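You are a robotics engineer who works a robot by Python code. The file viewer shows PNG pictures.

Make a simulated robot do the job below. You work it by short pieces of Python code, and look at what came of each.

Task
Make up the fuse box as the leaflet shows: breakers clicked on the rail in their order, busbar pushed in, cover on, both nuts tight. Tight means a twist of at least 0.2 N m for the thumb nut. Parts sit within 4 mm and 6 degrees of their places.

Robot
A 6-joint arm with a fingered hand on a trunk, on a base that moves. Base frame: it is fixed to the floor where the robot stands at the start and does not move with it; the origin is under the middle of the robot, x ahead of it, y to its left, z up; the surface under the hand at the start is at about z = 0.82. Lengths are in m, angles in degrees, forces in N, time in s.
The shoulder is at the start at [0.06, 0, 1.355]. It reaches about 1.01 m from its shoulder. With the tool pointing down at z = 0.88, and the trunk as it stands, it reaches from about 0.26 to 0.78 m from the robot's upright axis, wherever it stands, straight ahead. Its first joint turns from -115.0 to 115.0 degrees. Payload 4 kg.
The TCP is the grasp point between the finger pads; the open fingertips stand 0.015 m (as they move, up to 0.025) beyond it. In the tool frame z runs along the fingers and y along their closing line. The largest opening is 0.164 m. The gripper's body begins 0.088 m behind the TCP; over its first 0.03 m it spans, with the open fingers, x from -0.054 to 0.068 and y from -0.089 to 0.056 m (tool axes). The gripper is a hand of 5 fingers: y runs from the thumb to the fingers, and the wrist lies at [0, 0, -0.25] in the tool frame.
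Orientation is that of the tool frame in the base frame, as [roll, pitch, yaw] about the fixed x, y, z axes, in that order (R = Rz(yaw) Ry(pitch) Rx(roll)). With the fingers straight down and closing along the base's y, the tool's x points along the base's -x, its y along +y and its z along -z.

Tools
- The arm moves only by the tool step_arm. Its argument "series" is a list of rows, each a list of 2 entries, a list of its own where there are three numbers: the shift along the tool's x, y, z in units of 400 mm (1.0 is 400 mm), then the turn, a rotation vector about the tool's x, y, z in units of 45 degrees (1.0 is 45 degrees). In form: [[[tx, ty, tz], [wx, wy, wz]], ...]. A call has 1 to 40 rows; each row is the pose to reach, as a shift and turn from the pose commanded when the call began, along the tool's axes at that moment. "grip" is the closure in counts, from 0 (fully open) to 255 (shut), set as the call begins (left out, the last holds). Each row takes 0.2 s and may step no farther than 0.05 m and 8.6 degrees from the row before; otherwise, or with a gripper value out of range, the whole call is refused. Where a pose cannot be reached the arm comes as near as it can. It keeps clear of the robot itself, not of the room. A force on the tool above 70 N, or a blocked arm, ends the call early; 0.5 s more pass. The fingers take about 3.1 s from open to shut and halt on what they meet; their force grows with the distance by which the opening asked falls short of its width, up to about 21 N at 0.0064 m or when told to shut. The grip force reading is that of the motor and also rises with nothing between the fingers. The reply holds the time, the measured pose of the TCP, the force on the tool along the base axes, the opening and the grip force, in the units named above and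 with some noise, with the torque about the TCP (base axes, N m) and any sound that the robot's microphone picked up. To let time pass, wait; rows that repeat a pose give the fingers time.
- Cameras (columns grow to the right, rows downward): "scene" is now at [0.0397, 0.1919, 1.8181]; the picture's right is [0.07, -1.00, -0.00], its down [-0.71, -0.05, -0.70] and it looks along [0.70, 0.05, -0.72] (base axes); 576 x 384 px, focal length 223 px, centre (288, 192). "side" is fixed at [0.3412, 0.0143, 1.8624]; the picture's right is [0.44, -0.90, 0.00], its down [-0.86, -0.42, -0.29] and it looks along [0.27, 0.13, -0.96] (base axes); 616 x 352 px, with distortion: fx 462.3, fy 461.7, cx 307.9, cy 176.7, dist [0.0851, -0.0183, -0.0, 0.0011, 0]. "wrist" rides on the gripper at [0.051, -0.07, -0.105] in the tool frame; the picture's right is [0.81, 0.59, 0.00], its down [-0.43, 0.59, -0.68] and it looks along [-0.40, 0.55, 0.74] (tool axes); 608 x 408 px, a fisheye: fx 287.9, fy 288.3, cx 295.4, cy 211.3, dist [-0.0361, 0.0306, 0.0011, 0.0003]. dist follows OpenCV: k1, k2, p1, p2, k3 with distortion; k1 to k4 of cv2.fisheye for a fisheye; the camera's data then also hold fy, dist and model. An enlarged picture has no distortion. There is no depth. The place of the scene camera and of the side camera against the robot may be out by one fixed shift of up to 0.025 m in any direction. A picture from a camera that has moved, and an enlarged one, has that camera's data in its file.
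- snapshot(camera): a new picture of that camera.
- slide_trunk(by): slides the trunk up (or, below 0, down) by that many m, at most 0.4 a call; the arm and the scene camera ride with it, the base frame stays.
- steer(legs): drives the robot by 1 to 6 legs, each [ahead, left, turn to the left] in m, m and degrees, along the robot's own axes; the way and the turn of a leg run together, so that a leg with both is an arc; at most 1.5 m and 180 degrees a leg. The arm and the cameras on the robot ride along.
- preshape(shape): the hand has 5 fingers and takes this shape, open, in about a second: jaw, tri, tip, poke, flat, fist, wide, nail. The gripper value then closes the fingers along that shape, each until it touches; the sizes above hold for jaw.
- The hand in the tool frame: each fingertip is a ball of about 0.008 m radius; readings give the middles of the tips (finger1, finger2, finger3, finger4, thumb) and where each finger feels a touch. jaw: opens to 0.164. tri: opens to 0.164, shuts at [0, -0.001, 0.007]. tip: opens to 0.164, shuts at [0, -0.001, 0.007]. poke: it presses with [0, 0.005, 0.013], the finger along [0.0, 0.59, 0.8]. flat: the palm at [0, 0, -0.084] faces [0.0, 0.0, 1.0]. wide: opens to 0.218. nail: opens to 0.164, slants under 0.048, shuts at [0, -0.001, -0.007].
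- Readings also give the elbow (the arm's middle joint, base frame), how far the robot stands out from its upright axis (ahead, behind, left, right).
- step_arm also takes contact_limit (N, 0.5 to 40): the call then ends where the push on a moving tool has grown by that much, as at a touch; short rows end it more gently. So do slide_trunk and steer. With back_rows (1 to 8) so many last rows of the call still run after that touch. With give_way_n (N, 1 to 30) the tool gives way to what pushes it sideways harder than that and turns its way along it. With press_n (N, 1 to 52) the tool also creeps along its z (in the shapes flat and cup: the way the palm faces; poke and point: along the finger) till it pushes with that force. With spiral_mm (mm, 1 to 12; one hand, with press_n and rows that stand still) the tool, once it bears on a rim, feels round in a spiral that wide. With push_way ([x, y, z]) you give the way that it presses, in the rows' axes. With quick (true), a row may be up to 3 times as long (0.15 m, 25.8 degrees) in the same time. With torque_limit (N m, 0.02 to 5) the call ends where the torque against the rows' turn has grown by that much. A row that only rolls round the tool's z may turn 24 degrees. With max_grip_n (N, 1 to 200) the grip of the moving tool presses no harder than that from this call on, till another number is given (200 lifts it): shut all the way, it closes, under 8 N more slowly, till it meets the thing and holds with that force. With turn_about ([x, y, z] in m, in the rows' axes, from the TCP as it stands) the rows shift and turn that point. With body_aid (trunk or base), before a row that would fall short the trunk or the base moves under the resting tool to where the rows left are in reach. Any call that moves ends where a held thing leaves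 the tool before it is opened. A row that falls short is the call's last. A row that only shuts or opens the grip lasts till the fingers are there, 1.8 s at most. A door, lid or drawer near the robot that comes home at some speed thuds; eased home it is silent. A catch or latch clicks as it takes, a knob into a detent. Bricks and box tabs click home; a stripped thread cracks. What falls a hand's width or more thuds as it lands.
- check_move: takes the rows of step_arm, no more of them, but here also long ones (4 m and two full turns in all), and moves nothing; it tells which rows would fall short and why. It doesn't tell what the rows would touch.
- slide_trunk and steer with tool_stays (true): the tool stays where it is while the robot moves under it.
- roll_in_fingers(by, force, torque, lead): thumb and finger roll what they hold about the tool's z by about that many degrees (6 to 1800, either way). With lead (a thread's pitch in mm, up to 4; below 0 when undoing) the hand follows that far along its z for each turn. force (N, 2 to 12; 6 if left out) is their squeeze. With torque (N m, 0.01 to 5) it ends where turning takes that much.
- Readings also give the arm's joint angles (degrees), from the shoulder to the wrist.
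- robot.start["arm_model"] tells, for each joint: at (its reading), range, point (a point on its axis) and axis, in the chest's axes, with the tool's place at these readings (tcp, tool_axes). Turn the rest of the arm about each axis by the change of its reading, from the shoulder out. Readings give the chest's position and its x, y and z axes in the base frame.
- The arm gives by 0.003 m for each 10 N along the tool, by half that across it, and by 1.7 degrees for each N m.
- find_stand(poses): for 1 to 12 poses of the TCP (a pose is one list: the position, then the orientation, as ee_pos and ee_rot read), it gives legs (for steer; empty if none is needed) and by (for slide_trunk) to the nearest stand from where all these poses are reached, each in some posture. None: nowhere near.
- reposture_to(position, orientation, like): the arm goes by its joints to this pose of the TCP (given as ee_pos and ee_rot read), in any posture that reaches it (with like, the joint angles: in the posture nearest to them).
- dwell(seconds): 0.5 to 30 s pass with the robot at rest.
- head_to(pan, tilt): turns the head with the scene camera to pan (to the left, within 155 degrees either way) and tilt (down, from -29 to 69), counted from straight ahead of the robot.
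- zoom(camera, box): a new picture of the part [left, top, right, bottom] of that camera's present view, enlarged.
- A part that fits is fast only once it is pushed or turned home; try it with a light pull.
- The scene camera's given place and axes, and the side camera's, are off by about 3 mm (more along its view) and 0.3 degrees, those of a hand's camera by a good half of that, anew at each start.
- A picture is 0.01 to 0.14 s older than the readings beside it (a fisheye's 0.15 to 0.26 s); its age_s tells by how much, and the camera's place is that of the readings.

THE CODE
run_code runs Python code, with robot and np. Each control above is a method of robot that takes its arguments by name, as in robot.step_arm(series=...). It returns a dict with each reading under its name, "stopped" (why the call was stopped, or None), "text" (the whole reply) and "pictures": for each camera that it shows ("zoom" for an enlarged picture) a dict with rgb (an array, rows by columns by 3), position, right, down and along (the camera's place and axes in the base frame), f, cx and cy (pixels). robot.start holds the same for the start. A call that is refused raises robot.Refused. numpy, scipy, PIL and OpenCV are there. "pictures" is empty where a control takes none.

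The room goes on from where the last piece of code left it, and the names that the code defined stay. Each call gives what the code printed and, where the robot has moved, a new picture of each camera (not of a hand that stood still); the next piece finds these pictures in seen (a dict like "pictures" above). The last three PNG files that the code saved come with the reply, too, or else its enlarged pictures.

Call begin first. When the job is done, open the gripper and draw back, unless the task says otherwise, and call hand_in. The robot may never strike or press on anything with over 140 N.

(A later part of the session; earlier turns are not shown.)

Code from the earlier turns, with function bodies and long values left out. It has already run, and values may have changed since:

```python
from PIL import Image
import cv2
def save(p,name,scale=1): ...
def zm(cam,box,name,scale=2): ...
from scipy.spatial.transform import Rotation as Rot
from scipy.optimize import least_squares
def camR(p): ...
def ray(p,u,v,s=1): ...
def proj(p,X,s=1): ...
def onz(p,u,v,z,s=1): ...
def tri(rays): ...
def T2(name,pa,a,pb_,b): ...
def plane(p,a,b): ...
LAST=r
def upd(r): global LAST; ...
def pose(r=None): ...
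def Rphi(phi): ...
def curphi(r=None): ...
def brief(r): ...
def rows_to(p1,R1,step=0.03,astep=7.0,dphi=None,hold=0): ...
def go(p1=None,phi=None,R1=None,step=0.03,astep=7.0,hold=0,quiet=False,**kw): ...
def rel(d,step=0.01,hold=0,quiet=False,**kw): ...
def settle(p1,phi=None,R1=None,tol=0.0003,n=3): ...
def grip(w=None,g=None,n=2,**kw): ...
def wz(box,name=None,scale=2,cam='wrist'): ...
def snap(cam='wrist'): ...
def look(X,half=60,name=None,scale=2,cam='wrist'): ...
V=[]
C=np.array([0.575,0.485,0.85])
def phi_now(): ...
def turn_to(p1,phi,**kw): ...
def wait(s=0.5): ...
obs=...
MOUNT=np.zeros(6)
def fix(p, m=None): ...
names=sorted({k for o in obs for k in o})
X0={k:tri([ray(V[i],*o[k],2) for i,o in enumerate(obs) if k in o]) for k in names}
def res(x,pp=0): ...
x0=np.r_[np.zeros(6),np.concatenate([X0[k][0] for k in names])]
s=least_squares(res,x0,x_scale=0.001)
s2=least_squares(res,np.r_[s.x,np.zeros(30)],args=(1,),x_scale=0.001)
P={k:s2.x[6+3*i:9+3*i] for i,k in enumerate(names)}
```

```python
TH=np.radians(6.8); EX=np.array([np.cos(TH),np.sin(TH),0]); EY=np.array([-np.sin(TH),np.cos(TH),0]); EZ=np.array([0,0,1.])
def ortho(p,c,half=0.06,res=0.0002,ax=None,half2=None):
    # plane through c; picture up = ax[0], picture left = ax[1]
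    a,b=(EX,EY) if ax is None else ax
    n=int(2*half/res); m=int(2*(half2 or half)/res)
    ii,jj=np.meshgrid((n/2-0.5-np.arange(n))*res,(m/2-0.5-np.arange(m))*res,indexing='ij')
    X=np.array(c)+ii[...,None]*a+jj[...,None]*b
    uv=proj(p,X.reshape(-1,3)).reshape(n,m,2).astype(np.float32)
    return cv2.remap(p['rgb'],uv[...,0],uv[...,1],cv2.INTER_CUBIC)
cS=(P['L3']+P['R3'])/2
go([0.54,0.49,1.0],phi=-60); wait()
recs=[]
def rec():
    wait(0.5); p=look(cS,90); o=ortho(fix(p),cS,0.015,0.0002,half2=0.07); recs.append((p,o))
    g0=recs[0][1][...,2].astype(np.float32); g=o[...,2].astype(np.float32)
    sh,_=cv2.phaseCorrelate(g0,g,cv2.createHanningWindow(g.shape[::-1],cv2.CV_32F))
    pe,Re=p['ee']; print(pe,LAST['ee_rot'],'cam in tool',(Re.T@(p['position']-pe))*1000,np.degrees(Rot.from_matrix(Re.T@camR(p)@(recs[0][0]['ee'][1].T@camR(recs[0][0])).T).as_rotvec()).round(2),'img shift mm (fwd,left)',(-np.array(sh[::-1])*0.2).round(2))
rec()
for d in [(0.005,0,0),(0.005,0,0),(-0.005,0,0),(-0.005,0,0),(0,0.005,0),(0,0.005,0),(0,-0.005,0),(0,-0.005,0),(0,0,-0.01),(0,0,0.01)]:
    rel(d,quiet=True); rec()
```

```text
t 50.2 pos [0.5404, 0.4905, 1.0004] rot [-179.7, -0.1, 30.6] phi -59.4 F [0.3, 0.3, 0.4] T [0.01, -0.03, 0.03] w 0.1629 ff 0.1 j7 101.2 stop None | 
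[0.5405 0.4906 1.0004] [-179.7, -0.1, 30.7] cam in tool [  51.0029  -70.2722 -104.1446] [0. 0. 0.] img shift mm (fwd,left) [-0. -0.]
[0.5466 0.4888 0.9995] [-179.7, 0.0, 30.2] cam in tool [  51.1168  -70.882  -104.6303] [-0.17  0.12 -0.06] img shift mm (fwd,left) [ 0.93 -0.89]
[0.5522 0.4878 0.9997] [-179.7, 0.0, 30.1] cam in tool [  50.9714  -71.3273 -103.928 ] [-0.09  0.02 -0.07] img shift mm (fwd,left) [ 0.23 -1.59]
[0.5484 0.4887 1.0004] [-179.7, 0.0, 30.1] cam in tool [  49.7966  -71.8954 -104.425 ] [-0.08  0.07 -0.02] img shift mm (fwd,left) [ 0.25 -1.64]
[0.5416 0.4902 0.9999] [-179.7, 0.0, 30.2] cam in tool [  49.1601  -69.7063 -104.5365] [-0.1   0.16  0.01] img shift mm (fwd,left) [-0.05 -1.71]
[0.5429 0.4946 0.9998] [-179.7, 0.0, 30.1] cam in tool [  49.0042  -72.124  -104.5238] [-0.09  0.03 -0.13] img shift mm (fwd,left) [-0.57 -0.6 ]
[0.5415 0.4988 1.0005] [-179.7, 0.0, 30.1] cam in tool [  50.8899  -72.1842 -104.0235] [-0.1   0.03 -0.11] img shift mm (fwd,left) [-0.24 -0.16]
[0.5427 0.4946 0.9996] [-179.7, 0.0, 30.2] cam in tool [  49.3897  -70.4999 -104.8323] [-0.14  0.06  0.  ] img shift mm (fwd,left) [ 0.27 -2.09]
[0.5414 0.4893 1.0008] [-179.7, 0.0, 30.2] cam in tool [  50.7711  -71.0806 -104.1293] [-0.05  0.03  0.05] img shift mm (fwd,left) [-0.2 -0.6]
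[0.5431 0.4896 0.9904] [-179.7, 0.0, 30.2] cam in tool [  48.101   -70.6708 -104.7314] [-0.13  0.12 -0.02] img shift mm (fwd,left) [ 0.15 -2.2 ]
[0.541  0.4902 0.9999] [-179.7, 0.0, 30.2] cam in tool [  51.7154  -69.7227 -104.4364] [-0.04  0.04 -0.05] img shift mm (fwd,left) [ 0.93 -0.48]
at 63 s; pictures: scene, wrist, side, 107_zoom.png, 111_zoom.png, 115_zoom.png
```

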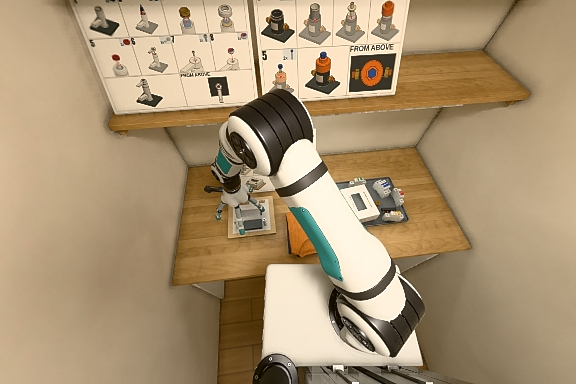

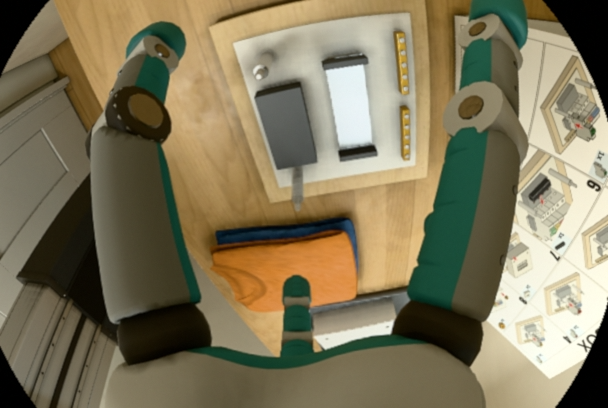

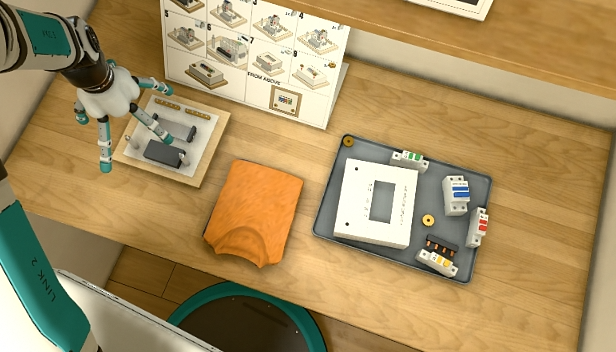

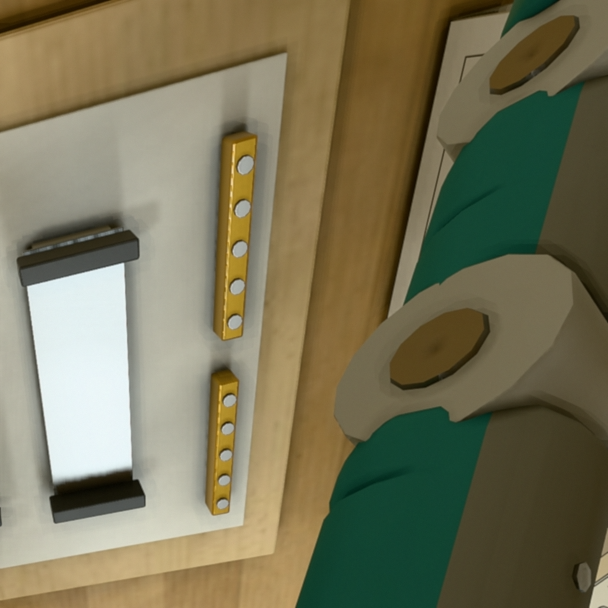

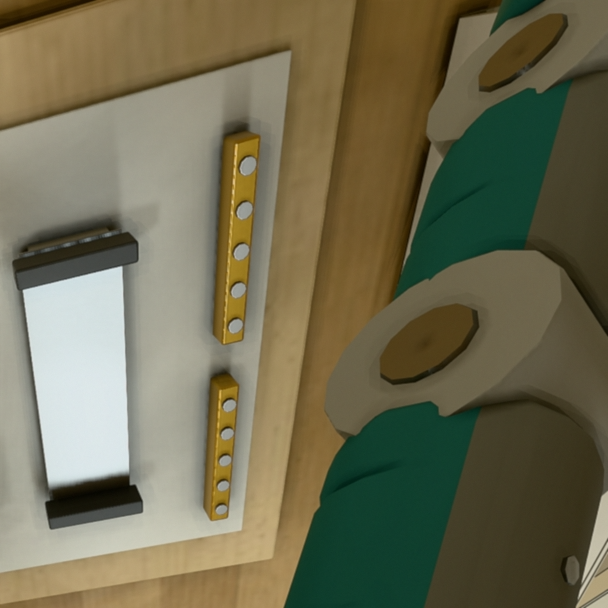

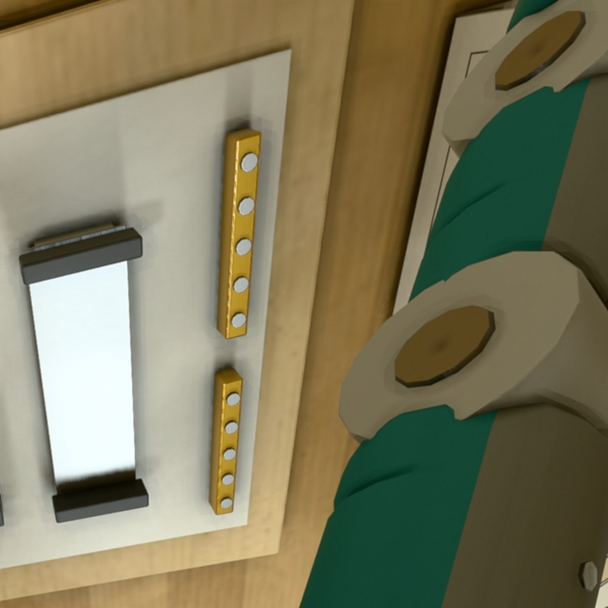

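```python
cm=np.cumsum([(0,0,0),(0.005,0,0),(0.005,0,0),(-0.005,0,0),(-0.005,0,0),(0,0.005,0),(0,0.005,0),(0,-0.005,0),(0,-0.005,0),(0,0,-0.01),(0,0,0.01)],axis=0)
def blobs(p,pts,rad=0.0035):
    out=[]
    for X in pts:
        o=ortho(p,X,0.005,0.0001).astype(np.float32); b=o[...,2]-0.6*o[...,0]
        m=(b>(b.max()+b.min())/2).astype(np.uint8)
        k=cv2.getStructuringElement(cv2.MORPH_ELLIPSE,(47,47)).astype(np.float32); k=np.pad(k,6); k2=cv2.getStructuringElement(cv2.MORPH_ELLIPSE,(59,59)).astype(np.float32)-k
        sc=cv2.filter2D(b,-1,k/k.sum()-k2/k2.sum()); sc=cv2.GaussianBlur(sc,(0,0),2)
        i,j=np.unravel_index(sc[20:-20,20:-20].argmax(),(60,60)); i+=20;j+=20
        out.append(np.array(X)+(49.5-i)*0.0001*EX+(49.5-j)*0.0001*EY)
    return np.array(out)
SC=[P[k] for k in ['L1','L2','L3','L4','L5','R1','R2','R3','R4','R5']]
for (p,o),c in zip(recs,cm):
    q=fix(p); d=(blobs(q,SC)-np.array(SC)).mean(0)
    print(((q['position']-d-c)*1000).round(1),'cam',((q['position']-c)*1000).round(1),'ee',((p['ee'][0]-c)*1000).round(1))
```

```text
[ 549.   576.9 1105. ] cam [ 548.6  576.5 1105. ] ee [ 540.5  490.6 1000.4]
[ 549.7  576.5 1104.5] cam [ 550.4  575.3 1104.5] ee [541.6 488.8 999.5]
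[ 550.8  576.6 1104. ] cam [ 550.8  574.6 1104. ] ee [542.2 487.8 999.7]
[ 550.7  577.4 1105.2] cam [ 550.7  575.4 1105.2] ee [ 543.4  488.7 1000.4]
[ 549.5  576.8 1104.8] cam [ 549.3  574.7 1104.8] ee [541.6 490.2 999.9]
[ 550.3  577.2 1104.7] cam [ 549.4  576.1 1104.7] ee [542.9 489.6 999.8]
[ 550.2  576.9 1104.9] cam [ 549.6  576.3 1104.9] ee [ 541.5  488.8 1000.5]
[ 550.1  577.2 1104.8] cam [ 550.2  574.9 1104.8] ee [542.7 489.6 999.6]
[ 550.3  576.9 1105.3] cam [ 549.8  575.8 1105.3] ee [ 541.4  489.3 1000.8]
[ 549.4  576.8 1105.5] cam [ 549.4  574.4 1105.5] ee [ 543.1  489.6 1000.4]
[ 550.3  576.8 1104.7] cam [ 550.9  576.  1104.7] ee [541.  490.2 999.9]
at 63 s; pictures: none, as the robot has not moved
```

```python
from scipy.ndimage import map_coordinates, gaussian_filter
def box_edges(lo,hi):
    lo=np.array(lo,float);hi=np.array(hi,float);E=[]
    for a in range(3):
        b,c=(a+1)%3,(a+2)%3
        for i in (0,1):
            for j in (0,1):
                p=lo.copy(); p[b]=(lo,hi)[i][b]; p[c]=(lo,hi)[j][c]; q=p.copy(); q[a]=hi[a]; E.append((p,q))
    return E
def occl(o,X,boxes,eps=0.0003):
    d=X-o; hit=np.zeros(len(X),bool)
    for lo,hi in boxes:
        lo=np.array(lo)+eps;hi=np.array(hi)-eps
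        with np.errstate(divide='ignore',invalid='ignore'):
            t1=(lo-o)/d;t2=(hi-o)/d
        tn=np.minimum(t1,t2).max(1);tf=np.maximum(t1,t2).min(1); hit|=(tn<tf)&(tn<1)&(tf>0)
    return hit
def samples(E,ns,trim=0.08):
    A=[];D=[];I=[]
    for k,((p,q),n) in enumerate(zip(E,ns)):
        t=np.linspace(trim,1-trim,n)[:,None]; A.append(p+(q-p)*t); D.append(np.tile((q-p)/np.linalg.norm(q-p),(n,1))); I+=[k]*n
    return np.vstack(A),np.vstack(D),np.array(I)
def search(p,X,D,rad,thr=3.0):
    if 'sm' not in p: p['sm']=gaussian_filter(p['rgb'].astype(np.float32),(0.6,0.6,0))
    uv=proj(p,X); t=proj(p,X+D*0.0005)-uv; t/=np.linalg.norm(t,axis=1,keepdims=True)+1e-12; n=np.c_[-t[:,1],t[:,0]]
    s=np.arange(-rad-0.5,rad+0.51,0.25); prof=0
    for a in (-2,-1,0,1,2):
        pts=uv[:,None]+a*t[:,None]+s[None,:,None]*n[:,None]
        prof=prof+np.stack([map_coordinates(p['sm'][...,c],[pts[...,1],pts[...,0]],order=1,mode='nearest') for c in range(3)],-1)/5
    g=np.linalg.norm(prof[:,4:]-prof[:,:-4],axis=-1)/np.sqrt(3); ss=s[2:-2]
    k=(g*(1-0.5*(ss/rad)**2)).argmax(1); H,W=p['rgb'].shape[:2]
    ok=(g[np.arange(len(k)),k]>thr)&(k>0)&(k<len(ss)-1)&(uv[:,0]>3)&(uv[:,1]>3)&(uv[:,0]<W-3)&(uv[:,1]<H-3)
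    return uv+ss[k][:,None]*n,n,ok
def efit(model,x0,views,rads=(6,4,2.5,2),prior=None,ds=0.002,thr=3.0,masks=None):
    # model(x,i)-> (edges local, occluder boxes local, R, t) for view i
    x=np.array(x0,float); ns=[max(3,int(np.linalg.norm(q-p)/ds)) for p,q in model(x,0)[0]]
    for rad in rads:
        data=[]
        for i,p in enumerate(views):
            E,Bx,R,t=model(x,i); A,D,I=samples(E,ns); vis=~occl(R.T@(np.array(p['position'])-t),A,Bx)
            tg,n,ok=search(p,A@R.T+t,D@R.T,rad,thr); ok&=vis
            if p.get('mask') is not None:
                H,W=p['mask'].shape; ok&=~p['mask'][np.clip(tg[:,1].round().astype(int),0,H-1),np.clip(tg[:,0].round().astype(int),0,W-1)]
            data.append((tg,n,ok))
        def f(x):
            out=[]
            for i,p in enumerate(views):
                E,Bx,R,t=model(x,i); A,D,I=samples(E,ns); tg,n,ok=data[i]
                out.append(((proj(p,A[ok]@R.T+t)-tg[ok])*n[ok]).sum(1))
            if prior is not None: out.append((x-np.array(x0))/np.array(prior)*0.5)
            return np.concatenate(out)
        s=least_squares(f,x,loss='cauchy',f_scale=max(0.5,rad/5),x_scale=np.array(prior) if prior is not None else 0.001,max_nfev=25); x=s.x
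    print('  efit n',len(s.fun),'inl',int((abs(s.fun)<1).sum()),'med %.2f'%np.median(abs(s.fun)))
    return x
def draw(p,items,name=None,scale=2,crop=None,rot=True):
    im=cv2.resize(p['rgb'],None,fx=scale,fy=scale,interpolation=cv2.INTER_CUBIC)
    for (E,Bx,R,t),col in items:
        ns=[max(3,int(np.linalg.norm(q-a)/0.0015)) for a,q in E]; A,D,I=samples(E,ns,0); vis=~occl(R.T@(np.array(p['position'])-t),A,Bx)
        for u,v in proj(p,A[vis]@R.T+t,scale):
            if abs(u)<1e4 and abs(v)<1e4: cv2.circle(im,(int(round(u*8)),int(round(v*8))),6,col,-1,cv2.LINE_AA,3)
    if crop: im=im[crop[1]:crop[3],crop[0]:crop[2]]
    if name: Image.fromarray(im).save(name)
    return im
def Rz(a): return Rot.from_euler('z',a,degrees=True).as_matrix()
TH=np.radians(6.73); RB=Rz(6.73); EX,EY=RB[:,0],RB[:,1]
O=(P['pfl']+P['pfr']+P['pbl']+P['pbr'])/4
for k in names: print(k,(RB.T@(P[k]-O)*1000).round(1),end='; ')
VV=[fix(fix(V[i],s2.x[:6]),s2.x[-30:].reshape(5,6)[i]) for i in range(5)]
MOUNT=s2.x[:6].copy()
def base_parts(g):
    rx0,rx1,rz,sx0,sx1,sz,yl0,yl1,yr0,yr1,hx0,hx1,hy0,hy1,hz,px,py=g
    stopL=([sx0,yl0,rz-0.003],[sx1,yl1,sz]); stopR=([sx0,yr1,rz-0.003],[sx1,yr0,sz]); sh=([hx0,hy0,0],[hx1,hy1,hz]); rail=([rx0,yr0,0],[rx1,yl0,rz])
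    top=lambda b:[e for e in box_edges(*b) if e[0][2]==b[1][2]]
    E=top(stopL)+top(stopR)+top(sh)+[e for e in box_edges(*sh) if e[0][2]!=e[1][2]]+[e for e in top(rail) if e[0][0]==e[1][0]]+top(([-px,-py,-0.002],[px,py,0]))
    return E,[stopL,stopR,sh,rail]
g0=np.array([-5,30,9,-8,33,21,45.5,51.5,-45.5,-51.5,-74,-32,-50,33,18.5,82.2,87.2])/1000
ims=[draw(VV[i],[((*base_parts(g0),RB,O),(255,0,0))],scale=1) for i in (0,1,2,3)]
Image.fromarray(np.vstack([np.hstack(ims[:2]),np.hstack(ims[2:])])).save('a.png')
```

```text
L1 [67.2 63.5 14.6]; L2 [67.2 51.3 14.4]; L3 [67.4 39.2 14.2]; L4 [67.2 27.1 14.6]; L5 [67.2 15.1 14.5]; R1 [ 67.2 -15.1  14.2]; R2 [ 67.3 -27.2  14.2]; R3 [ 67.3 -39.1  14.3]; R4 [ 67.3 -51.4  13.8]; R5 [ 67.1 -63.3  14.3]; hbl [-31.3  33.6  18.6]; hbr [-31.1 -49.4  19. ]; hfl [-73.8  33.4  18.6]; hfr [-73.7 -49.9  18.6]; pbl [82.2 87.2 -0.3]; pbr [ 82.1 -87.4  -0.4]; pfl [-82.3  87.2   0.3]; pfr [-82.  -87.1   0.4]; sL [-55.3  64.3  68.9]; sR [-55.2 -64.2  69.4];
at 63 s; pictures: a.png
```

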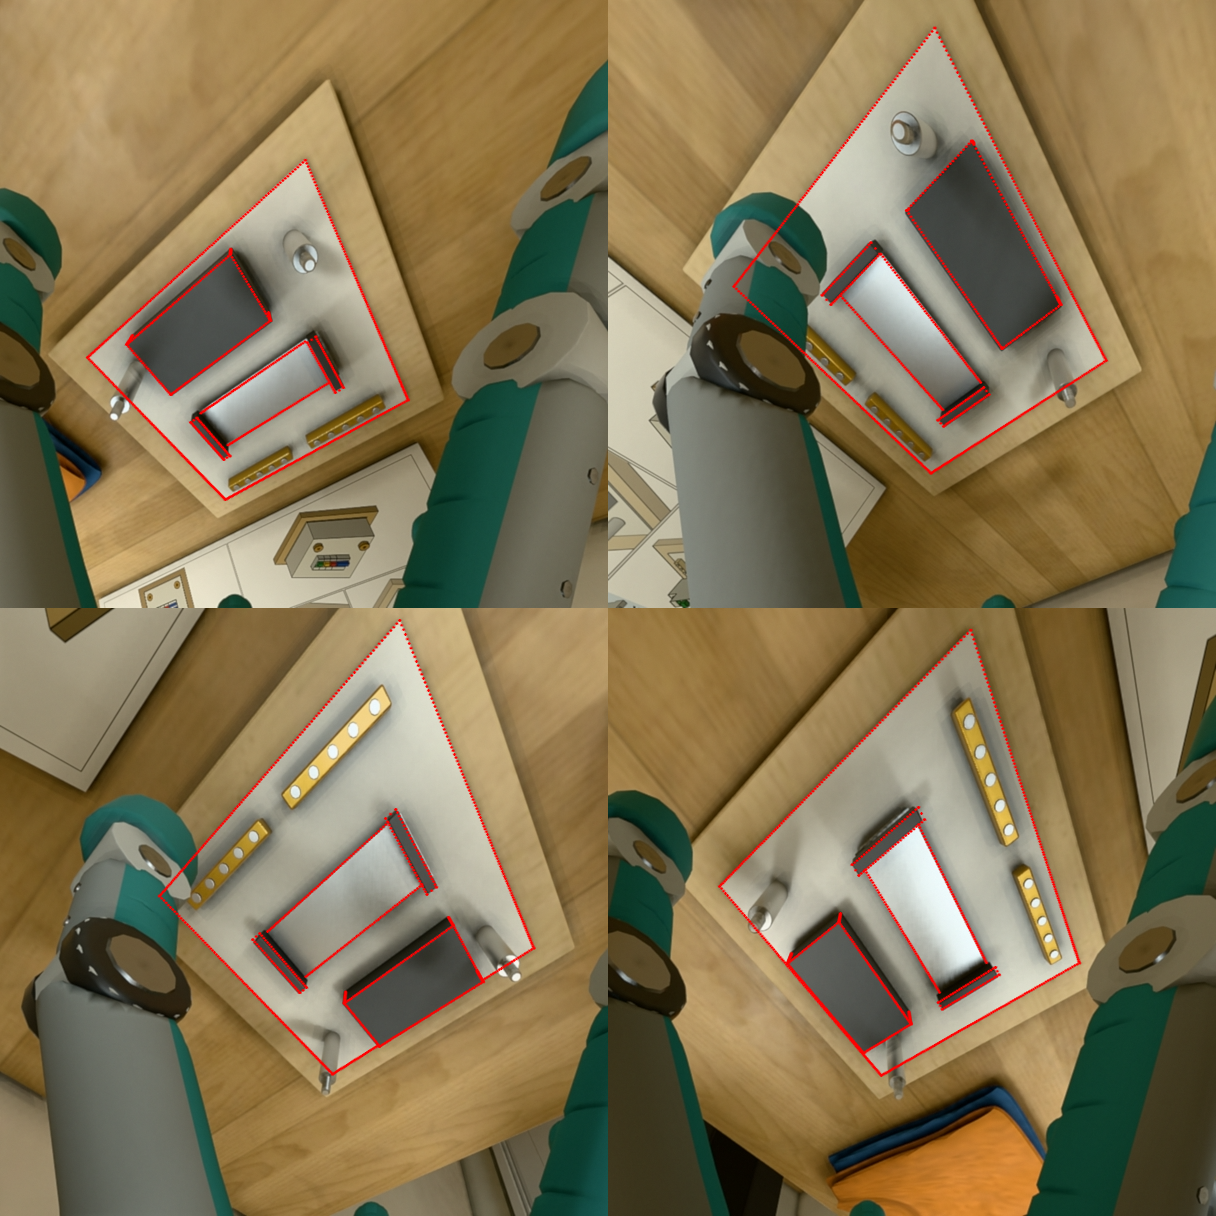

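```python
G=efit(lambda x,i:(*base_parts(x),RB,O),g0,VV,rads=(4,3,2,1.5),prior=np.ones(17)*0.003)
print(dict(zip('rx0,rx1,rz,sx0,sx1,sz,yl0,yl1,yr0,yr1,hx0,hx1,hy0,hy1,hz,px,py'.split(','),(G*1000).round(1))),O)
# command tracking
CMD=[pose()[0].copy(),pose()[1].copy()]
def go(p1=None,phi=None,R1=None,step=0.03,astep=7.0,hold=0,quiet=False,blend=0.0,**kw):
    p0,R0=CMD
    p1=p0.copy() if p1 is None else np.array(p1,float)
    if R1 is None: R1=R0 if phi is None else Rphi(phi)
    d=R0.T@(p1-p0); w=np.degrees(Rot.from_matrix(R0.T@R1).as_rotvec())
    n=int(max(1,np.ceil(np.linalg.norm(d)/step),np.ceil(np.linalg.norm(w)/astep)))
    rows=[[list(d*(i/n)/0.4),list(w*(i/n)/45)] for i in range(1,n+1)]; rows+=[rows[-1]]*hold
    assert len(rows)<=40,len(rows)
    r=upd(robot.step_arm(series=rows,**kw))
    if r['stopped'] or 'press_n' in kw or 'give_way_n' in kw: CMD[0]=pose()[0].copy(); CMD[1]=R1 if np.linalg.norm(w)<1 else pose()[1]
    else:
        CMD[0]=p1; CMD[1]=R1
        if blend: CMD[0]=p1+blend*(pose()[0]-p1)
    if not quiet or r['stopped']: brief(r); print('     meas-cmd mm',((pose()[0]-CMD[0])*1000).round(1),np.degrees(Rot.from_matrix(pose()[1]@CMD[1].T).as_rotvec()).round(1))
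    return r
def rel(d,step=0.01,**kw): return go(CMD[0]+np.array(d),step=step,**kw)
def turn_to(p1,phi,**kw):
    ph0=phi_now(); p0=CMD[0].copy(); p1=np.array(p1,float); n=int(np.ceil(abs(phi-ph0)/150)) or 1
    for i in range(1,n+1): r=go(p0+(p1-p0)*i/n,phi=ph0+(phi-ph0)*i/n,quiet=(i<n),**kw)
    return r
turn_to([0.53,0.2,1.03],-20)
turn_to([0.64,-0.15,0.99],0); wait()
CT=np.array([0.68,-0.20,0.86]); W=[look(CT,150,'a.png',1.6)]
```

```text
efit n 3240 inl 3208 med 0.24
{'rx0': np.float64(-5.5), 'rx1': np.float64(29.5), 'rz': np.float64(7.4), 'sx0': np.float64(-7.9), 'sx1': np.float64(31.9), 'sz': np.float64(22.3), 'yl0': np.float64(45.9), 'yl1': np.float64(51.7), 'yr0': np.float64(-45.6), 'yr1': np.float64(-52.0), 'hx0': np.float64(-74.0), 'hx1': np.float64(-31.0), 'hy0': np.float64(-50.0), 'hy1': np.float64(33.6), 'hz': np.float64(19.7), 'px': np.float64(82.3), 'py': np.float64(87.3)} [0.5803 0.4684 0.8363]
t 65.0 pos [0.5311, 0.1994, 1.0313] rot [179.8, -0.2, 70.3] phi -19.7 F [0.0, 0.0, -0.5] T [0.03, -0.05, 0.01] w 0.1629 ff 0.1 j7 29.9 stop None | 
     meas-cmd mm [ 1.1 -0.6  1.3] [ 0.1 -0.3  0.3]
t 68.7 pos [0.6423, -0.15, 0.9908] rot [179.9, 0.1, 89.8] phi -0.2 F [-0.6, -0.5, -0.3] T [-0.04, 0.01, 0.0] w 0.1629 ff 0.1 j7 -29.6 stop None | 
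     meas-cmd mm [ 2.3 -0.   0.8] [-0.1 -0.1 -0.2]
at 69 s; pictures: scene, wrist, side, a.png
```

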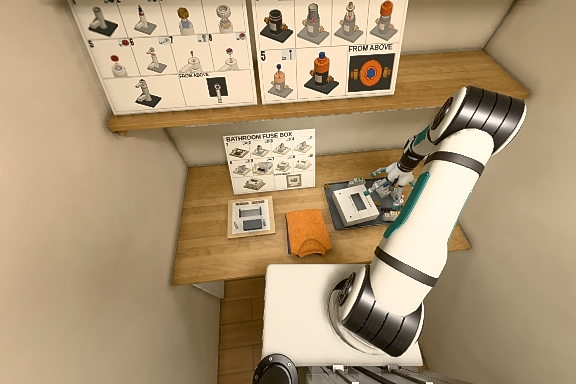

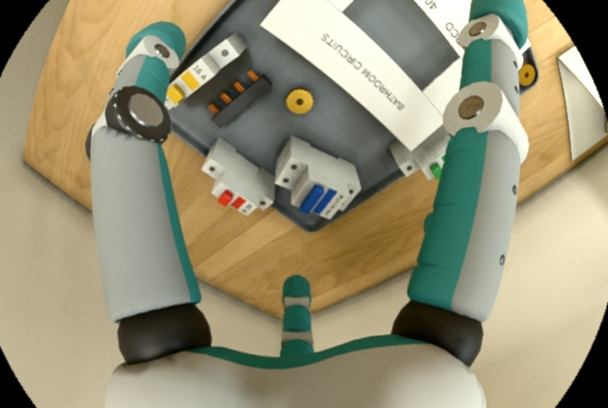

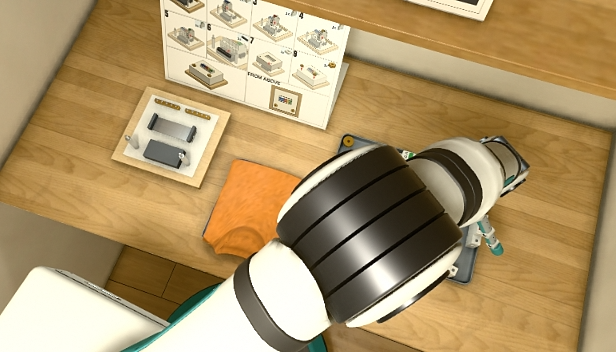

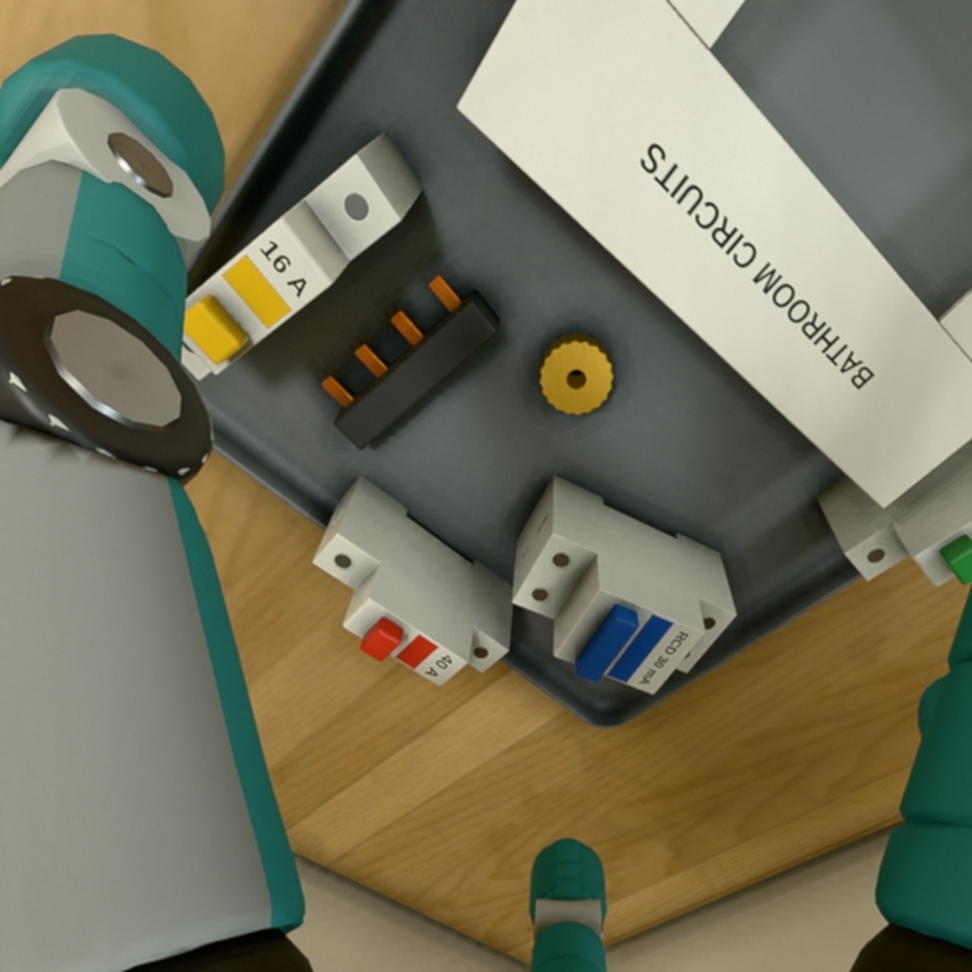

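```python
turn_to([0.67,-0.21,0.985],70,quiet=True); wait(); W.append(look(CT,150))
turn_to([0.67,-0.19,0.985],-75,quiet=True); wait(); W.append(look(CT,150))
turn_to([0.66,-0.19,0.985],26,quiet=True); wait(); W.append(look(CT,150))
def brk(w,s):
    L,H,l,h,gw,gd=s
    body=([-L/2,-w/2,gd],[L/2,w/2,H]); nose=([-l/2,-w/2,H-0.002],[l/2,w/2,h]); f1=([-L/2,-w/2,0],[-gw/2,w/2,gd+0.002]); f2=([gw/2,-w/2,0],[L/2,w/2,gd+0.002])
    tog=([-0.018,-w/2+0.002,h-0.001],[-0.006,w/2-0.002,h+0.009])
    prof=[(-L/2,0),(-L/2,H),(-l/2,H),(-l/2,h),(l/2,h),(l/2,H),(L/2,H),(L/2,0),(gw/2,0),(gw/2,gd),(-gw/2,gd),(-gw/2,0)]
    E=[]
    for k,(a,b) in enumerate(zip(prof,prof[1:]+prof[:1])):
        for y in (-w/2,w/2): E.append((np.array([a[0],y,a[1]]),np.array([b[0],y,b[1]])))
        if k<8: E.append((np.array([a[0],-w/2,a[1]]),np.array([a[0],w/2,a[1]])))
    return E,[body,nose,f1,f2,tog]
SH=np.array([0.085,0.044,0.045,0.065,0.036,0.004])
BP=dict(blue=[0.732,-0.1846,0.8165,26.5],red=[0.683,-0.2514,0.8165,11.3],yellow=[0.571,-0.2013,0.8165,86.6],green=[0.7607,-0.0625,0.8165,98.6])
WD=dict(blue=0.036,red=0.018,yellow=0.018,green=0.018)
def bitem(k,b=None): 
    b=BP[k] if b is None else b; return (*brk(WD[k],SH),Rz(b[3]),np.array(b[:3]))
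WF=[fix(p) for p in W]
ims=[draw(p,[(bitem(k),(255,0,0)) for k in BP],scale=1) for p in WF]
Image.fromarray(np.vstack([np.hstack(ims[:2]),np.hstack(ims[2:])])).save('a.png')
```

```text
Traceback (most recent call last):
  File "code20", line 2, in <module>
    turn_to([0.67,-0.21,0.985],70,quiet=True); wait(); W.append(look(CT,150))
    ~~~~~~~^^^^^^^^^^^^^^^^^^^^^^^^^^^^^^^^^^
  File "code19", line 24, in turn_to
    for i in range(1,n+1): r=go(p0+(p1-p0)*i/n,phi=ph0+(phi-ph0)*i/n,quiet=(i<n),**kw)
                             ~~^^^^^^^^^^^^^^^^^^^^^^^^^^^^^^^^^^^^^^^^^^^^^^^^^^^^^^^
TypeError: go() got multiple values for keyword argument 'quiet'
at 69 s; pictures: none, as the robot has not moved
```

```python
def turn_to(p1,phi,quiet=False,**kw):
    ph0=phi_now(); p0=CMD[0].copy(); p1=np.array(p1,float); n=int(np.ceil(abs(phi-ph0)/150)) or 1
    for i in range(1,n+1):
        r=go(p0+(p1-p0)*i/n,phi=ph0+(phi-ph0)*i/n,quiet=(i<n) or quiet,**kw)
        if r['stopped']: raise RuntimeError(r['stopped'])
    return r
turn_to([0.67,-0.21,0.985],70,quiet=True); wait(); W.append(look(CT,150))
turn_to([0.67,-0.19,0.985],-75,quiet=True); wait(); W.append(look(CT,150))
turn_to([0.66,-0.19,0.985],26,quiet=True); wait(); W.append(look(CT,150))
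def brk(w,s):
    L,H,l,h,gw,gd=s
    body=([-L/2,-w/2,gd],[L/2,w/2,H]); nose=([-l/2,-w/2,H-0.002],[l/2,w/2,h]); f1=([-L/2,-w/2,0],[-gw/2,w/2,gd+0.002]); f2=([gw/2,-w/2,0],[L/2,w/2,gd+0.002])
    tog=([-0.018,-w/2+0.002,h-0.001],[-0.006,w/2-0.002,h+0.009])
    prof=[(-L/2,0),(-L/2,H),(-l/2,H),(-l/2,h),(l/2,h),(l/2,H),(L/2,H),(L/2,0),(gw/2,0),(gw/2,gd),(-gw/2,gd),(-gw/2,0)]
    E=[]
    for k,(a,b) in enumerate(zip(prof,prof[1:]+prof[:1])):
        for y in (-w/2,w/2): E.append((np.array([a[0],y,a[1]]),np.array([b[0],y,b[1]])))
        if k<8: E.append((np.array([a[0],-w/2,a[1]]),np.array([a[0],w/2,a[1]])))
    return E,[body,nose,f1,f2,tog]
SH=np.array([0.085,0.044,0.045,0.065,0.036,0.004])
BP=dict(blue=[0.732,-0.1846,0.8165,26.5],red=[0.683,-0.2514,0.8165,11.3],yellow=[0.571,-0.2013,0.8165,86.6],green=[0.7607,-0.0625,0.8165,98.6])
WD=dict(blue=0.036,red=0.018,yellow=0.018,green=0.018)
def bitem(k,b=None): 
    b=BP[k] if b is None else b; return (*brk(WD[k],SH),Rz(b[3]),np.array(b[:3]))
WF=[fix(p) for p in W]
ims=[draw(p,[(bitem(k),(255,0,0)) for k in BP],scale=1) for p in WF]
Image.fromarray(np.vstack([np.hstack(ims[:2]),np.hstack(ims[2:])])).save('a.png')
```

```text
at 81 s; pictures: scene, wrist, side, a.png
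```

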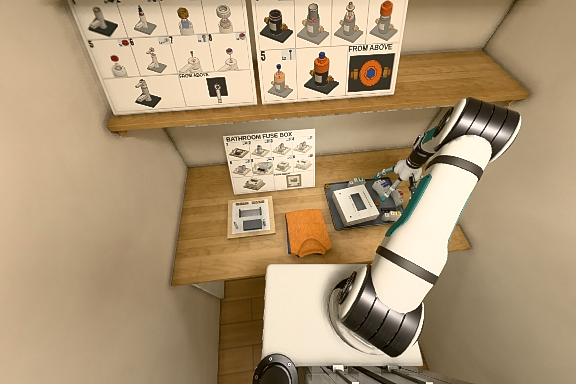

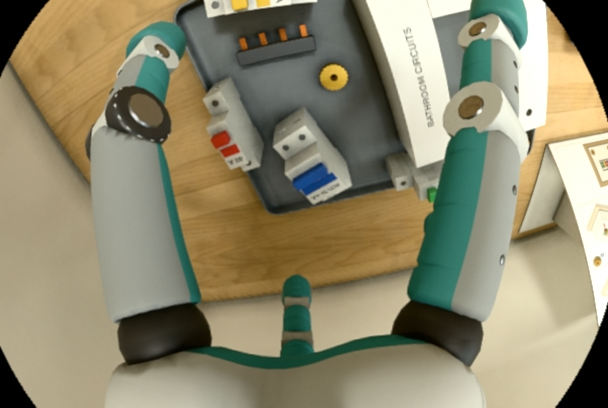

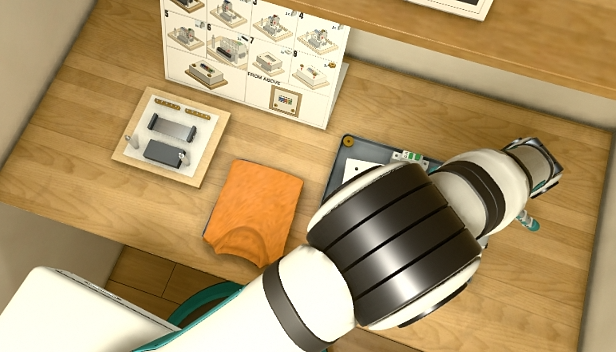

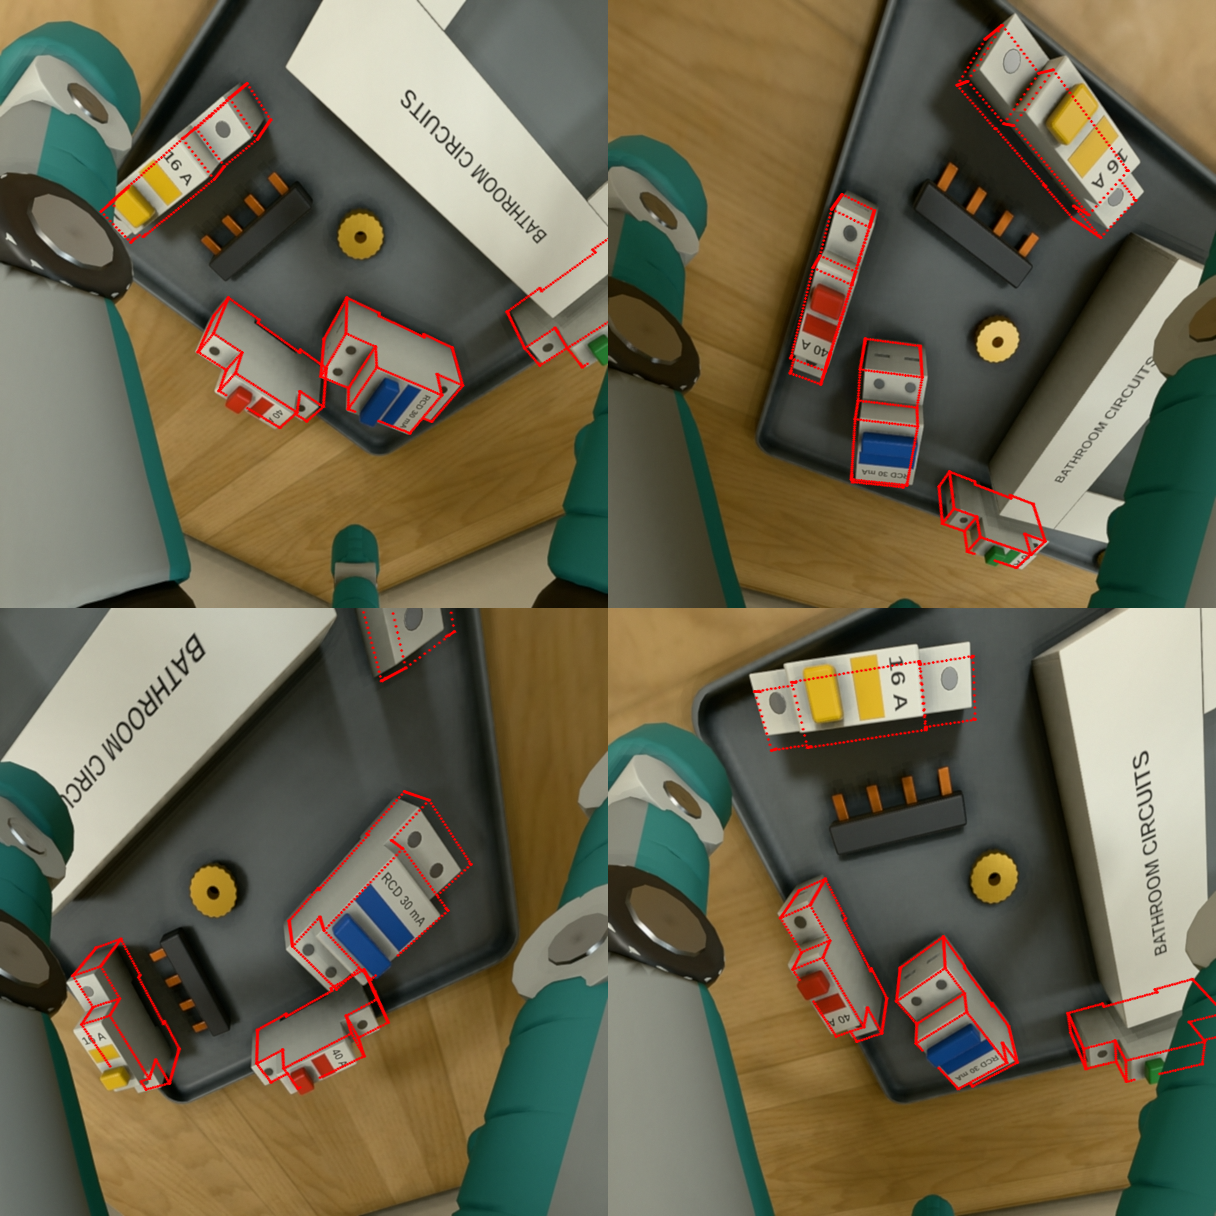

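```python
def merge(items):
    # several rotated parts -> edges in world; occlusion handled per part beforehand
    pass
def efit2(model,x0,views,prior,rads=(6,4,2.5,2),ds=0.002,thr=3.0,quiet=False):
    # model(x,i)-> list of (E,boxes,R,t); all parts occlude each other
    x=np.array(x0,float); its=model(x,0); NS=[[max(3,int(np.linalg.norm(q-p)/ds)) for p,q in it[0]] for it in its]
    TT=[[np.linspace(0.08,0.92,n) for n in ns] for ns in NS]; II=[np.concatenate([[k]*n for k,n in enumerate(ns)]).astype(int) if ns else None for ns in NS]; TT=[np.concatenate(t)[:,None] if t else None for t in TT]
    def pts(its):
        A=[];D=[]
        for (E,Bx,R,t),I,T in zip(its,II,TT):
            if I is None: continue
            E=np.array(E); d=E[:,1]-E[:,0]; A.append((E[I,0]+d[I]*T)@R.T+t); D.append((d/np.linalg.norm(d,axis=1,keepdims=True))[I]@R.T)
        return np.vstack(A),np.vstack(D)
    for rad in rads:
        data=[]
        for i,p in enumerate(views):
            its=model(x,i); A,D=pts(its); vis=((A-p['position'])@p['along']>0.01)
            for E,Bx,R,t in its: vis&=~occl(R.T@(np.array(p['position'])-t),(A-t)@R,Bx)
            tg,n,ok=search(p,A,D,rad,thr); ok&=vis
            if p.get('mask') is not None:
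                H,W_=p['mask'].shape; ok&=~p['mask'][np.clip(np.nan_to_num(tg[:,1]).round().astype(int),0,H-1),np.clip(np.nan_to_num(tg[:,0]).round().astype(int),0,W_-1)]
            data.append((tg,n,ok))
        def f(x):
            out=[]
            for i,p in enumerate(views):
                A,D=pts(model(x,i)); tg,n,ok=data[i]
                if ok.any(): out.append(((proj(p,A[ok])-tg[ok])*n[ok]).sum(1))
            return np.concatenate(out)
        fs=max(0.5,rad/5)
        def g(x):
            e=f(x); return np.r_[np.sign(e)*fs*np.sqrt(np.log1p((e/fs)**2)),(x-np.array(x0))/np.array(prior)*1.5]
        s=least_squares(g,x,x_scale=np.array(prior),max_nfev=15); x=s.x
    e=f(x)
    if not quiet: print('  efit n',len(e),'inl',int((abs(e)<1).sum()),'med %.2f'%np.median(abs(e)))
    return x
ks=['blue','red','yellow']
BP['yellow'][0]-=0.003
def mdl(x,i):
    d=x[16+3*i:19+3*i]
    return [(*brk(WD[k],x[:6]),Rz(x[9+3*j]),np.array([x[7+3*j],x[8+3*j],x[6]])+d) for j,k in enumerate(ks)]
x0=np.r_[SH,0.8165,np.concatenate([[BP[k][0],BP[k][1],BP[k][3]] for k in ks]),np.zeros(12)]
pr=np.r_[np.ones(7)*0.003,[0.004,0.004,3]*3,np.ones(12)*0.0007]
x=efit2(mdl,x0,WF,pr,rads=(7,4,2.5,1.5))
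print(x[:7]*1000,x[7:16],x[16:]*1000)
SH=x[:6].copy()
for j,k in enumerate(ks): BP[k]=[x[7+3*j],x[8+3*j],x[6],x[9+3*j]]
ims=[draw(p,[(it,(255,0,0)) for it in mdl(x,i)],scale=1) for i,p in enumerate(WF)]
Image.fromarray(np.hstack([ims[0],ims[2]])).save('a.png')
```

```text
efit n 2985 inl 2905 med 0.23
[ 82.9996  43.8208  45.2878  65.881   36.4987   5.106  819.2213] [ 0.7283 -0.1841 26.5988  0.679  -0.2516 10.4957  0.5671 -0.2013 85.9277] [ 1.3278 -0.2113 -0.1819 -0.352   0.601  -0.3713 -0.8945 -0.1727  0.3986 -0.3477 -0.2085  0.3026]
at 81 s; pictures: a.png
```

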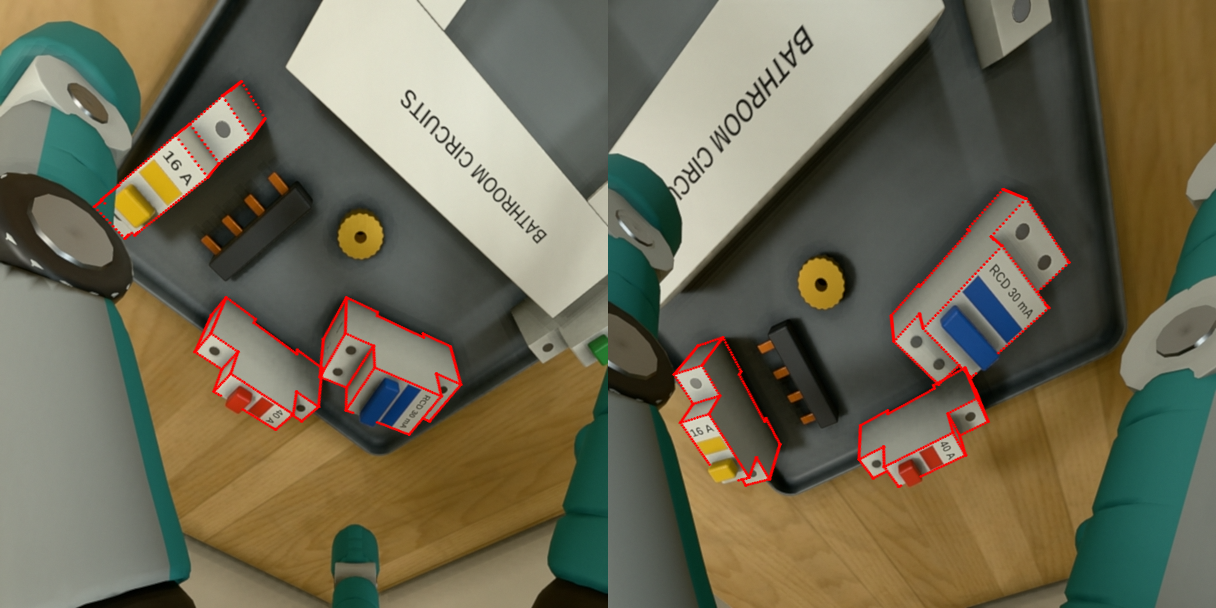

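```python
def dirv(a): return np.array([np.cos(np.radians(a)),np.sin(np.radians(a)),0])
b=BP['blue']; ph=b[3]-90
tgt=np.array([b[0],b[1],0.880])+dirv(ph)*0.0027
grip(0.064)
turn_to([0.68,-0.19,0.96],ph,quiet=True)
go(tgt+[0,0,0.04]); wait()
def fit_part(k,b0,views,full=False,extra=[],rads=(8,4,2.5,1.5),pr=None):
    # b0=(R,t); returns R,t
    R0,t0=b0; E,Bx=brk(WD[k],SH)
    def m(x,i): return [(E,Bx,Rot.from_rotvec(x[3:6]).as_matrix()@R0,t0+x[:3])]+extra
    pr=pr if pr is not None else ([0.003]*3+[0.04]*3 if full else [0.003,0.003,0.0007,0.002,0.002,0.04])
    x=efit2(m,np.zeros(6),views,pr,rads=rads); return Rot.from_rotvec(x[3:6]).as_matrix()@R0,t0+x[:3]
p=fix(look(np.array(b[:3])+[0,0,0.04],120))
R,t=fit_part('blue',(Rz(b[3]),np.array(b[:3])),[p]); print(t,Rot.from_matrix(R).as_euler('xyz',degrees=True))
im=draw(p,[((*brk(WD['blue'],SH),R,t),(255,0,0))],scale=1.5)
pe,Re=pose()
for tp in LAST['fingertips']:
    u,v=proj(p,pe+Re@np.array(tp),1.5)[0]; cv2.circle(im,(int(u),int(v)),5,(0,255,255),-1)
Image.fromarray(im).save('a.png')
```

```text
t 84.2 pos [0.6625, -0.1913, 0.9854] rot [179.8, 0.0, 116.0] phi 26.0 F [-0.2, -0.3, -0.4] T [0.01, 0.0, -0.01] w 0.0639 ff 0.1 j7 -58.5 stop None | mean force: [-0.11, -0.2, -0.13]
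  tips [[0.1105, -0.0361, -0.0086], [0.0226, 0.0319, 0.0059], [-0.024, 0.0327, 0.0063], [-0.1109, -0.036, -0.0098], [0.0004, -0.0392, 0.0067]]
t 88.4 pos [0.7322, -0.1869, 0.9215] rot [-179.9, -0.1, 26.9] phi -63.1 F [0.3, 0.5, -0.7] T [-0.01, 0.03, -0.01] w 0.064 ff 0.1 j7 34.2 stop None | 
     meas-cmd mm [ 2.7 -0.4  1.5] [ 0.1 -0.   0.3]
  efit n 278 inl 260 med 0.22
[ 0.7285 -0.185   0.8196] [ 0.0927  0.0371 26.605 ]
at 89 s; pictures: scene, wrist, side, a.png
```

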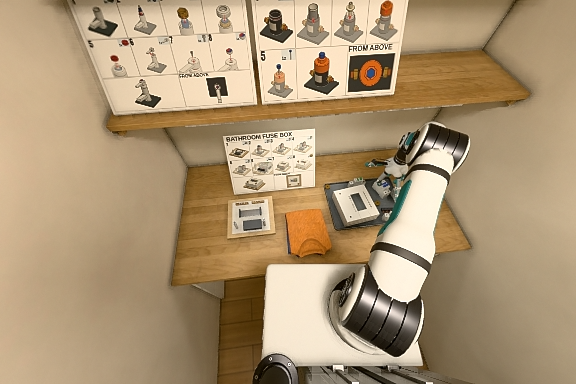

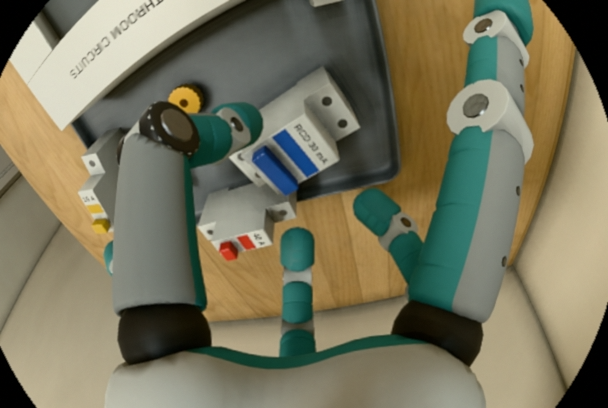

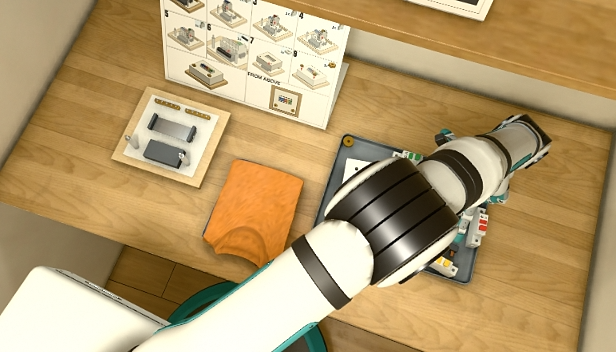

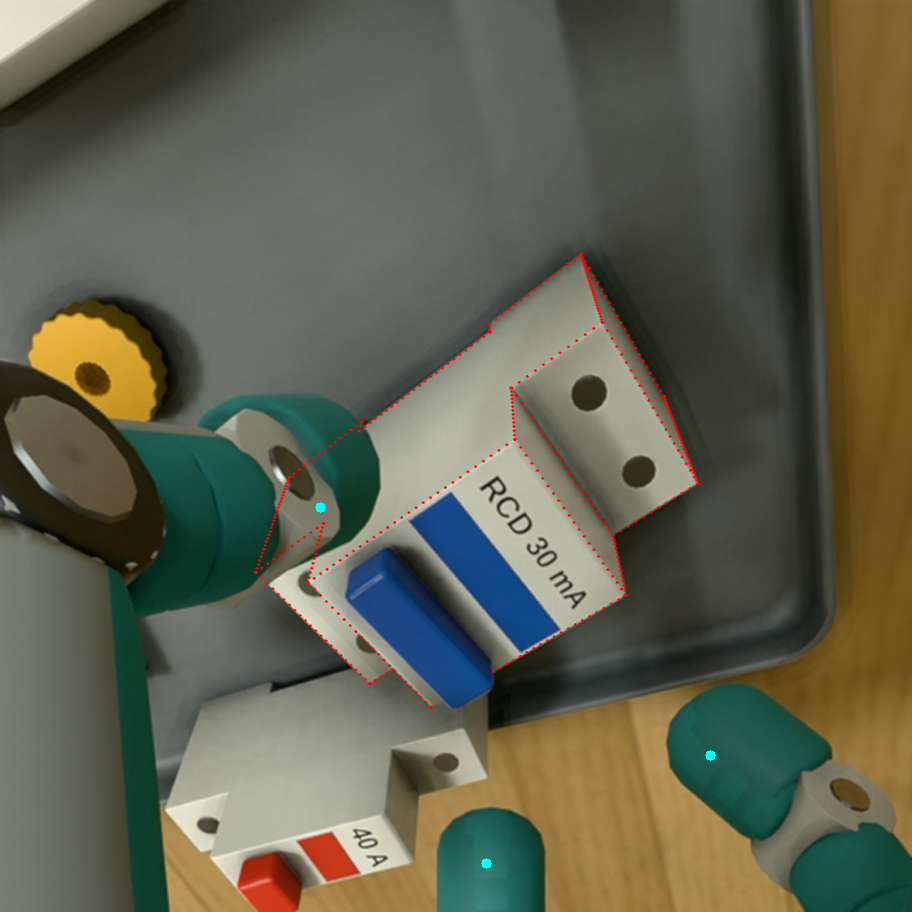

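```python
def sync(k=0.5):
    p=snap(); pe,Re=pose(); pc=np.array(p['position'])-CMD[1]@np.array([0.0507,-0.0703,-0.1045])
    e=(pe+pc)/2-CMD[0]; CMD[0]=CMD[0]+k*e; return (e*1000).round(1)
print(sync(0.9))
go(tgt+[0,0,0.02],step=0.01,quiet=True)
go(tgt,step=0.005,contact_limit=4)
r=grip(g=255,n=4)
```

```text
[ 2.3 -0.2  1.6]
t 91.3 pos [0.7311, -0.1895, 0.8805] rot [180.0, -0.2, 26.9] phi -63.1 F [-0.9, -0.3, -0.5] T [0.03, 0.03, -0.02] w 0.064 ff 0.0 j7 34.1 stop None | 
     meas-cmd mm [ 1.6 -3.   0.5] [ 0.1 -0.2  0.3]
t 94.2 pos [0.7311, -0.187, 0.8801] rot [180.0, -0.2, 26.9] phi -63.1 F [-0.7, 0.1, 0.0] T [-0.01, -0.02, 0.03] w 0.0355 ff 20.8 j7 34.1 stop None | mean force: [-0.01, 0.06, 0.08] | touch: [-, [0.0135, 0.0158, 0.0062], [-0.0145, 0.0158, 0.0059], -, [-0.0005, -0.0189, 0.0057]]
  tips [[0.098, -0.0323, 0.0013], [0.0134, 0.0219, 0.0067], [-0.0142, 0.0212, 0.0052], [-0.0906, -0.0301, 0.0054], [-0.0001, -0.0239, 0.0058]]
at 94 s; pictures: scene, wrist, side
```

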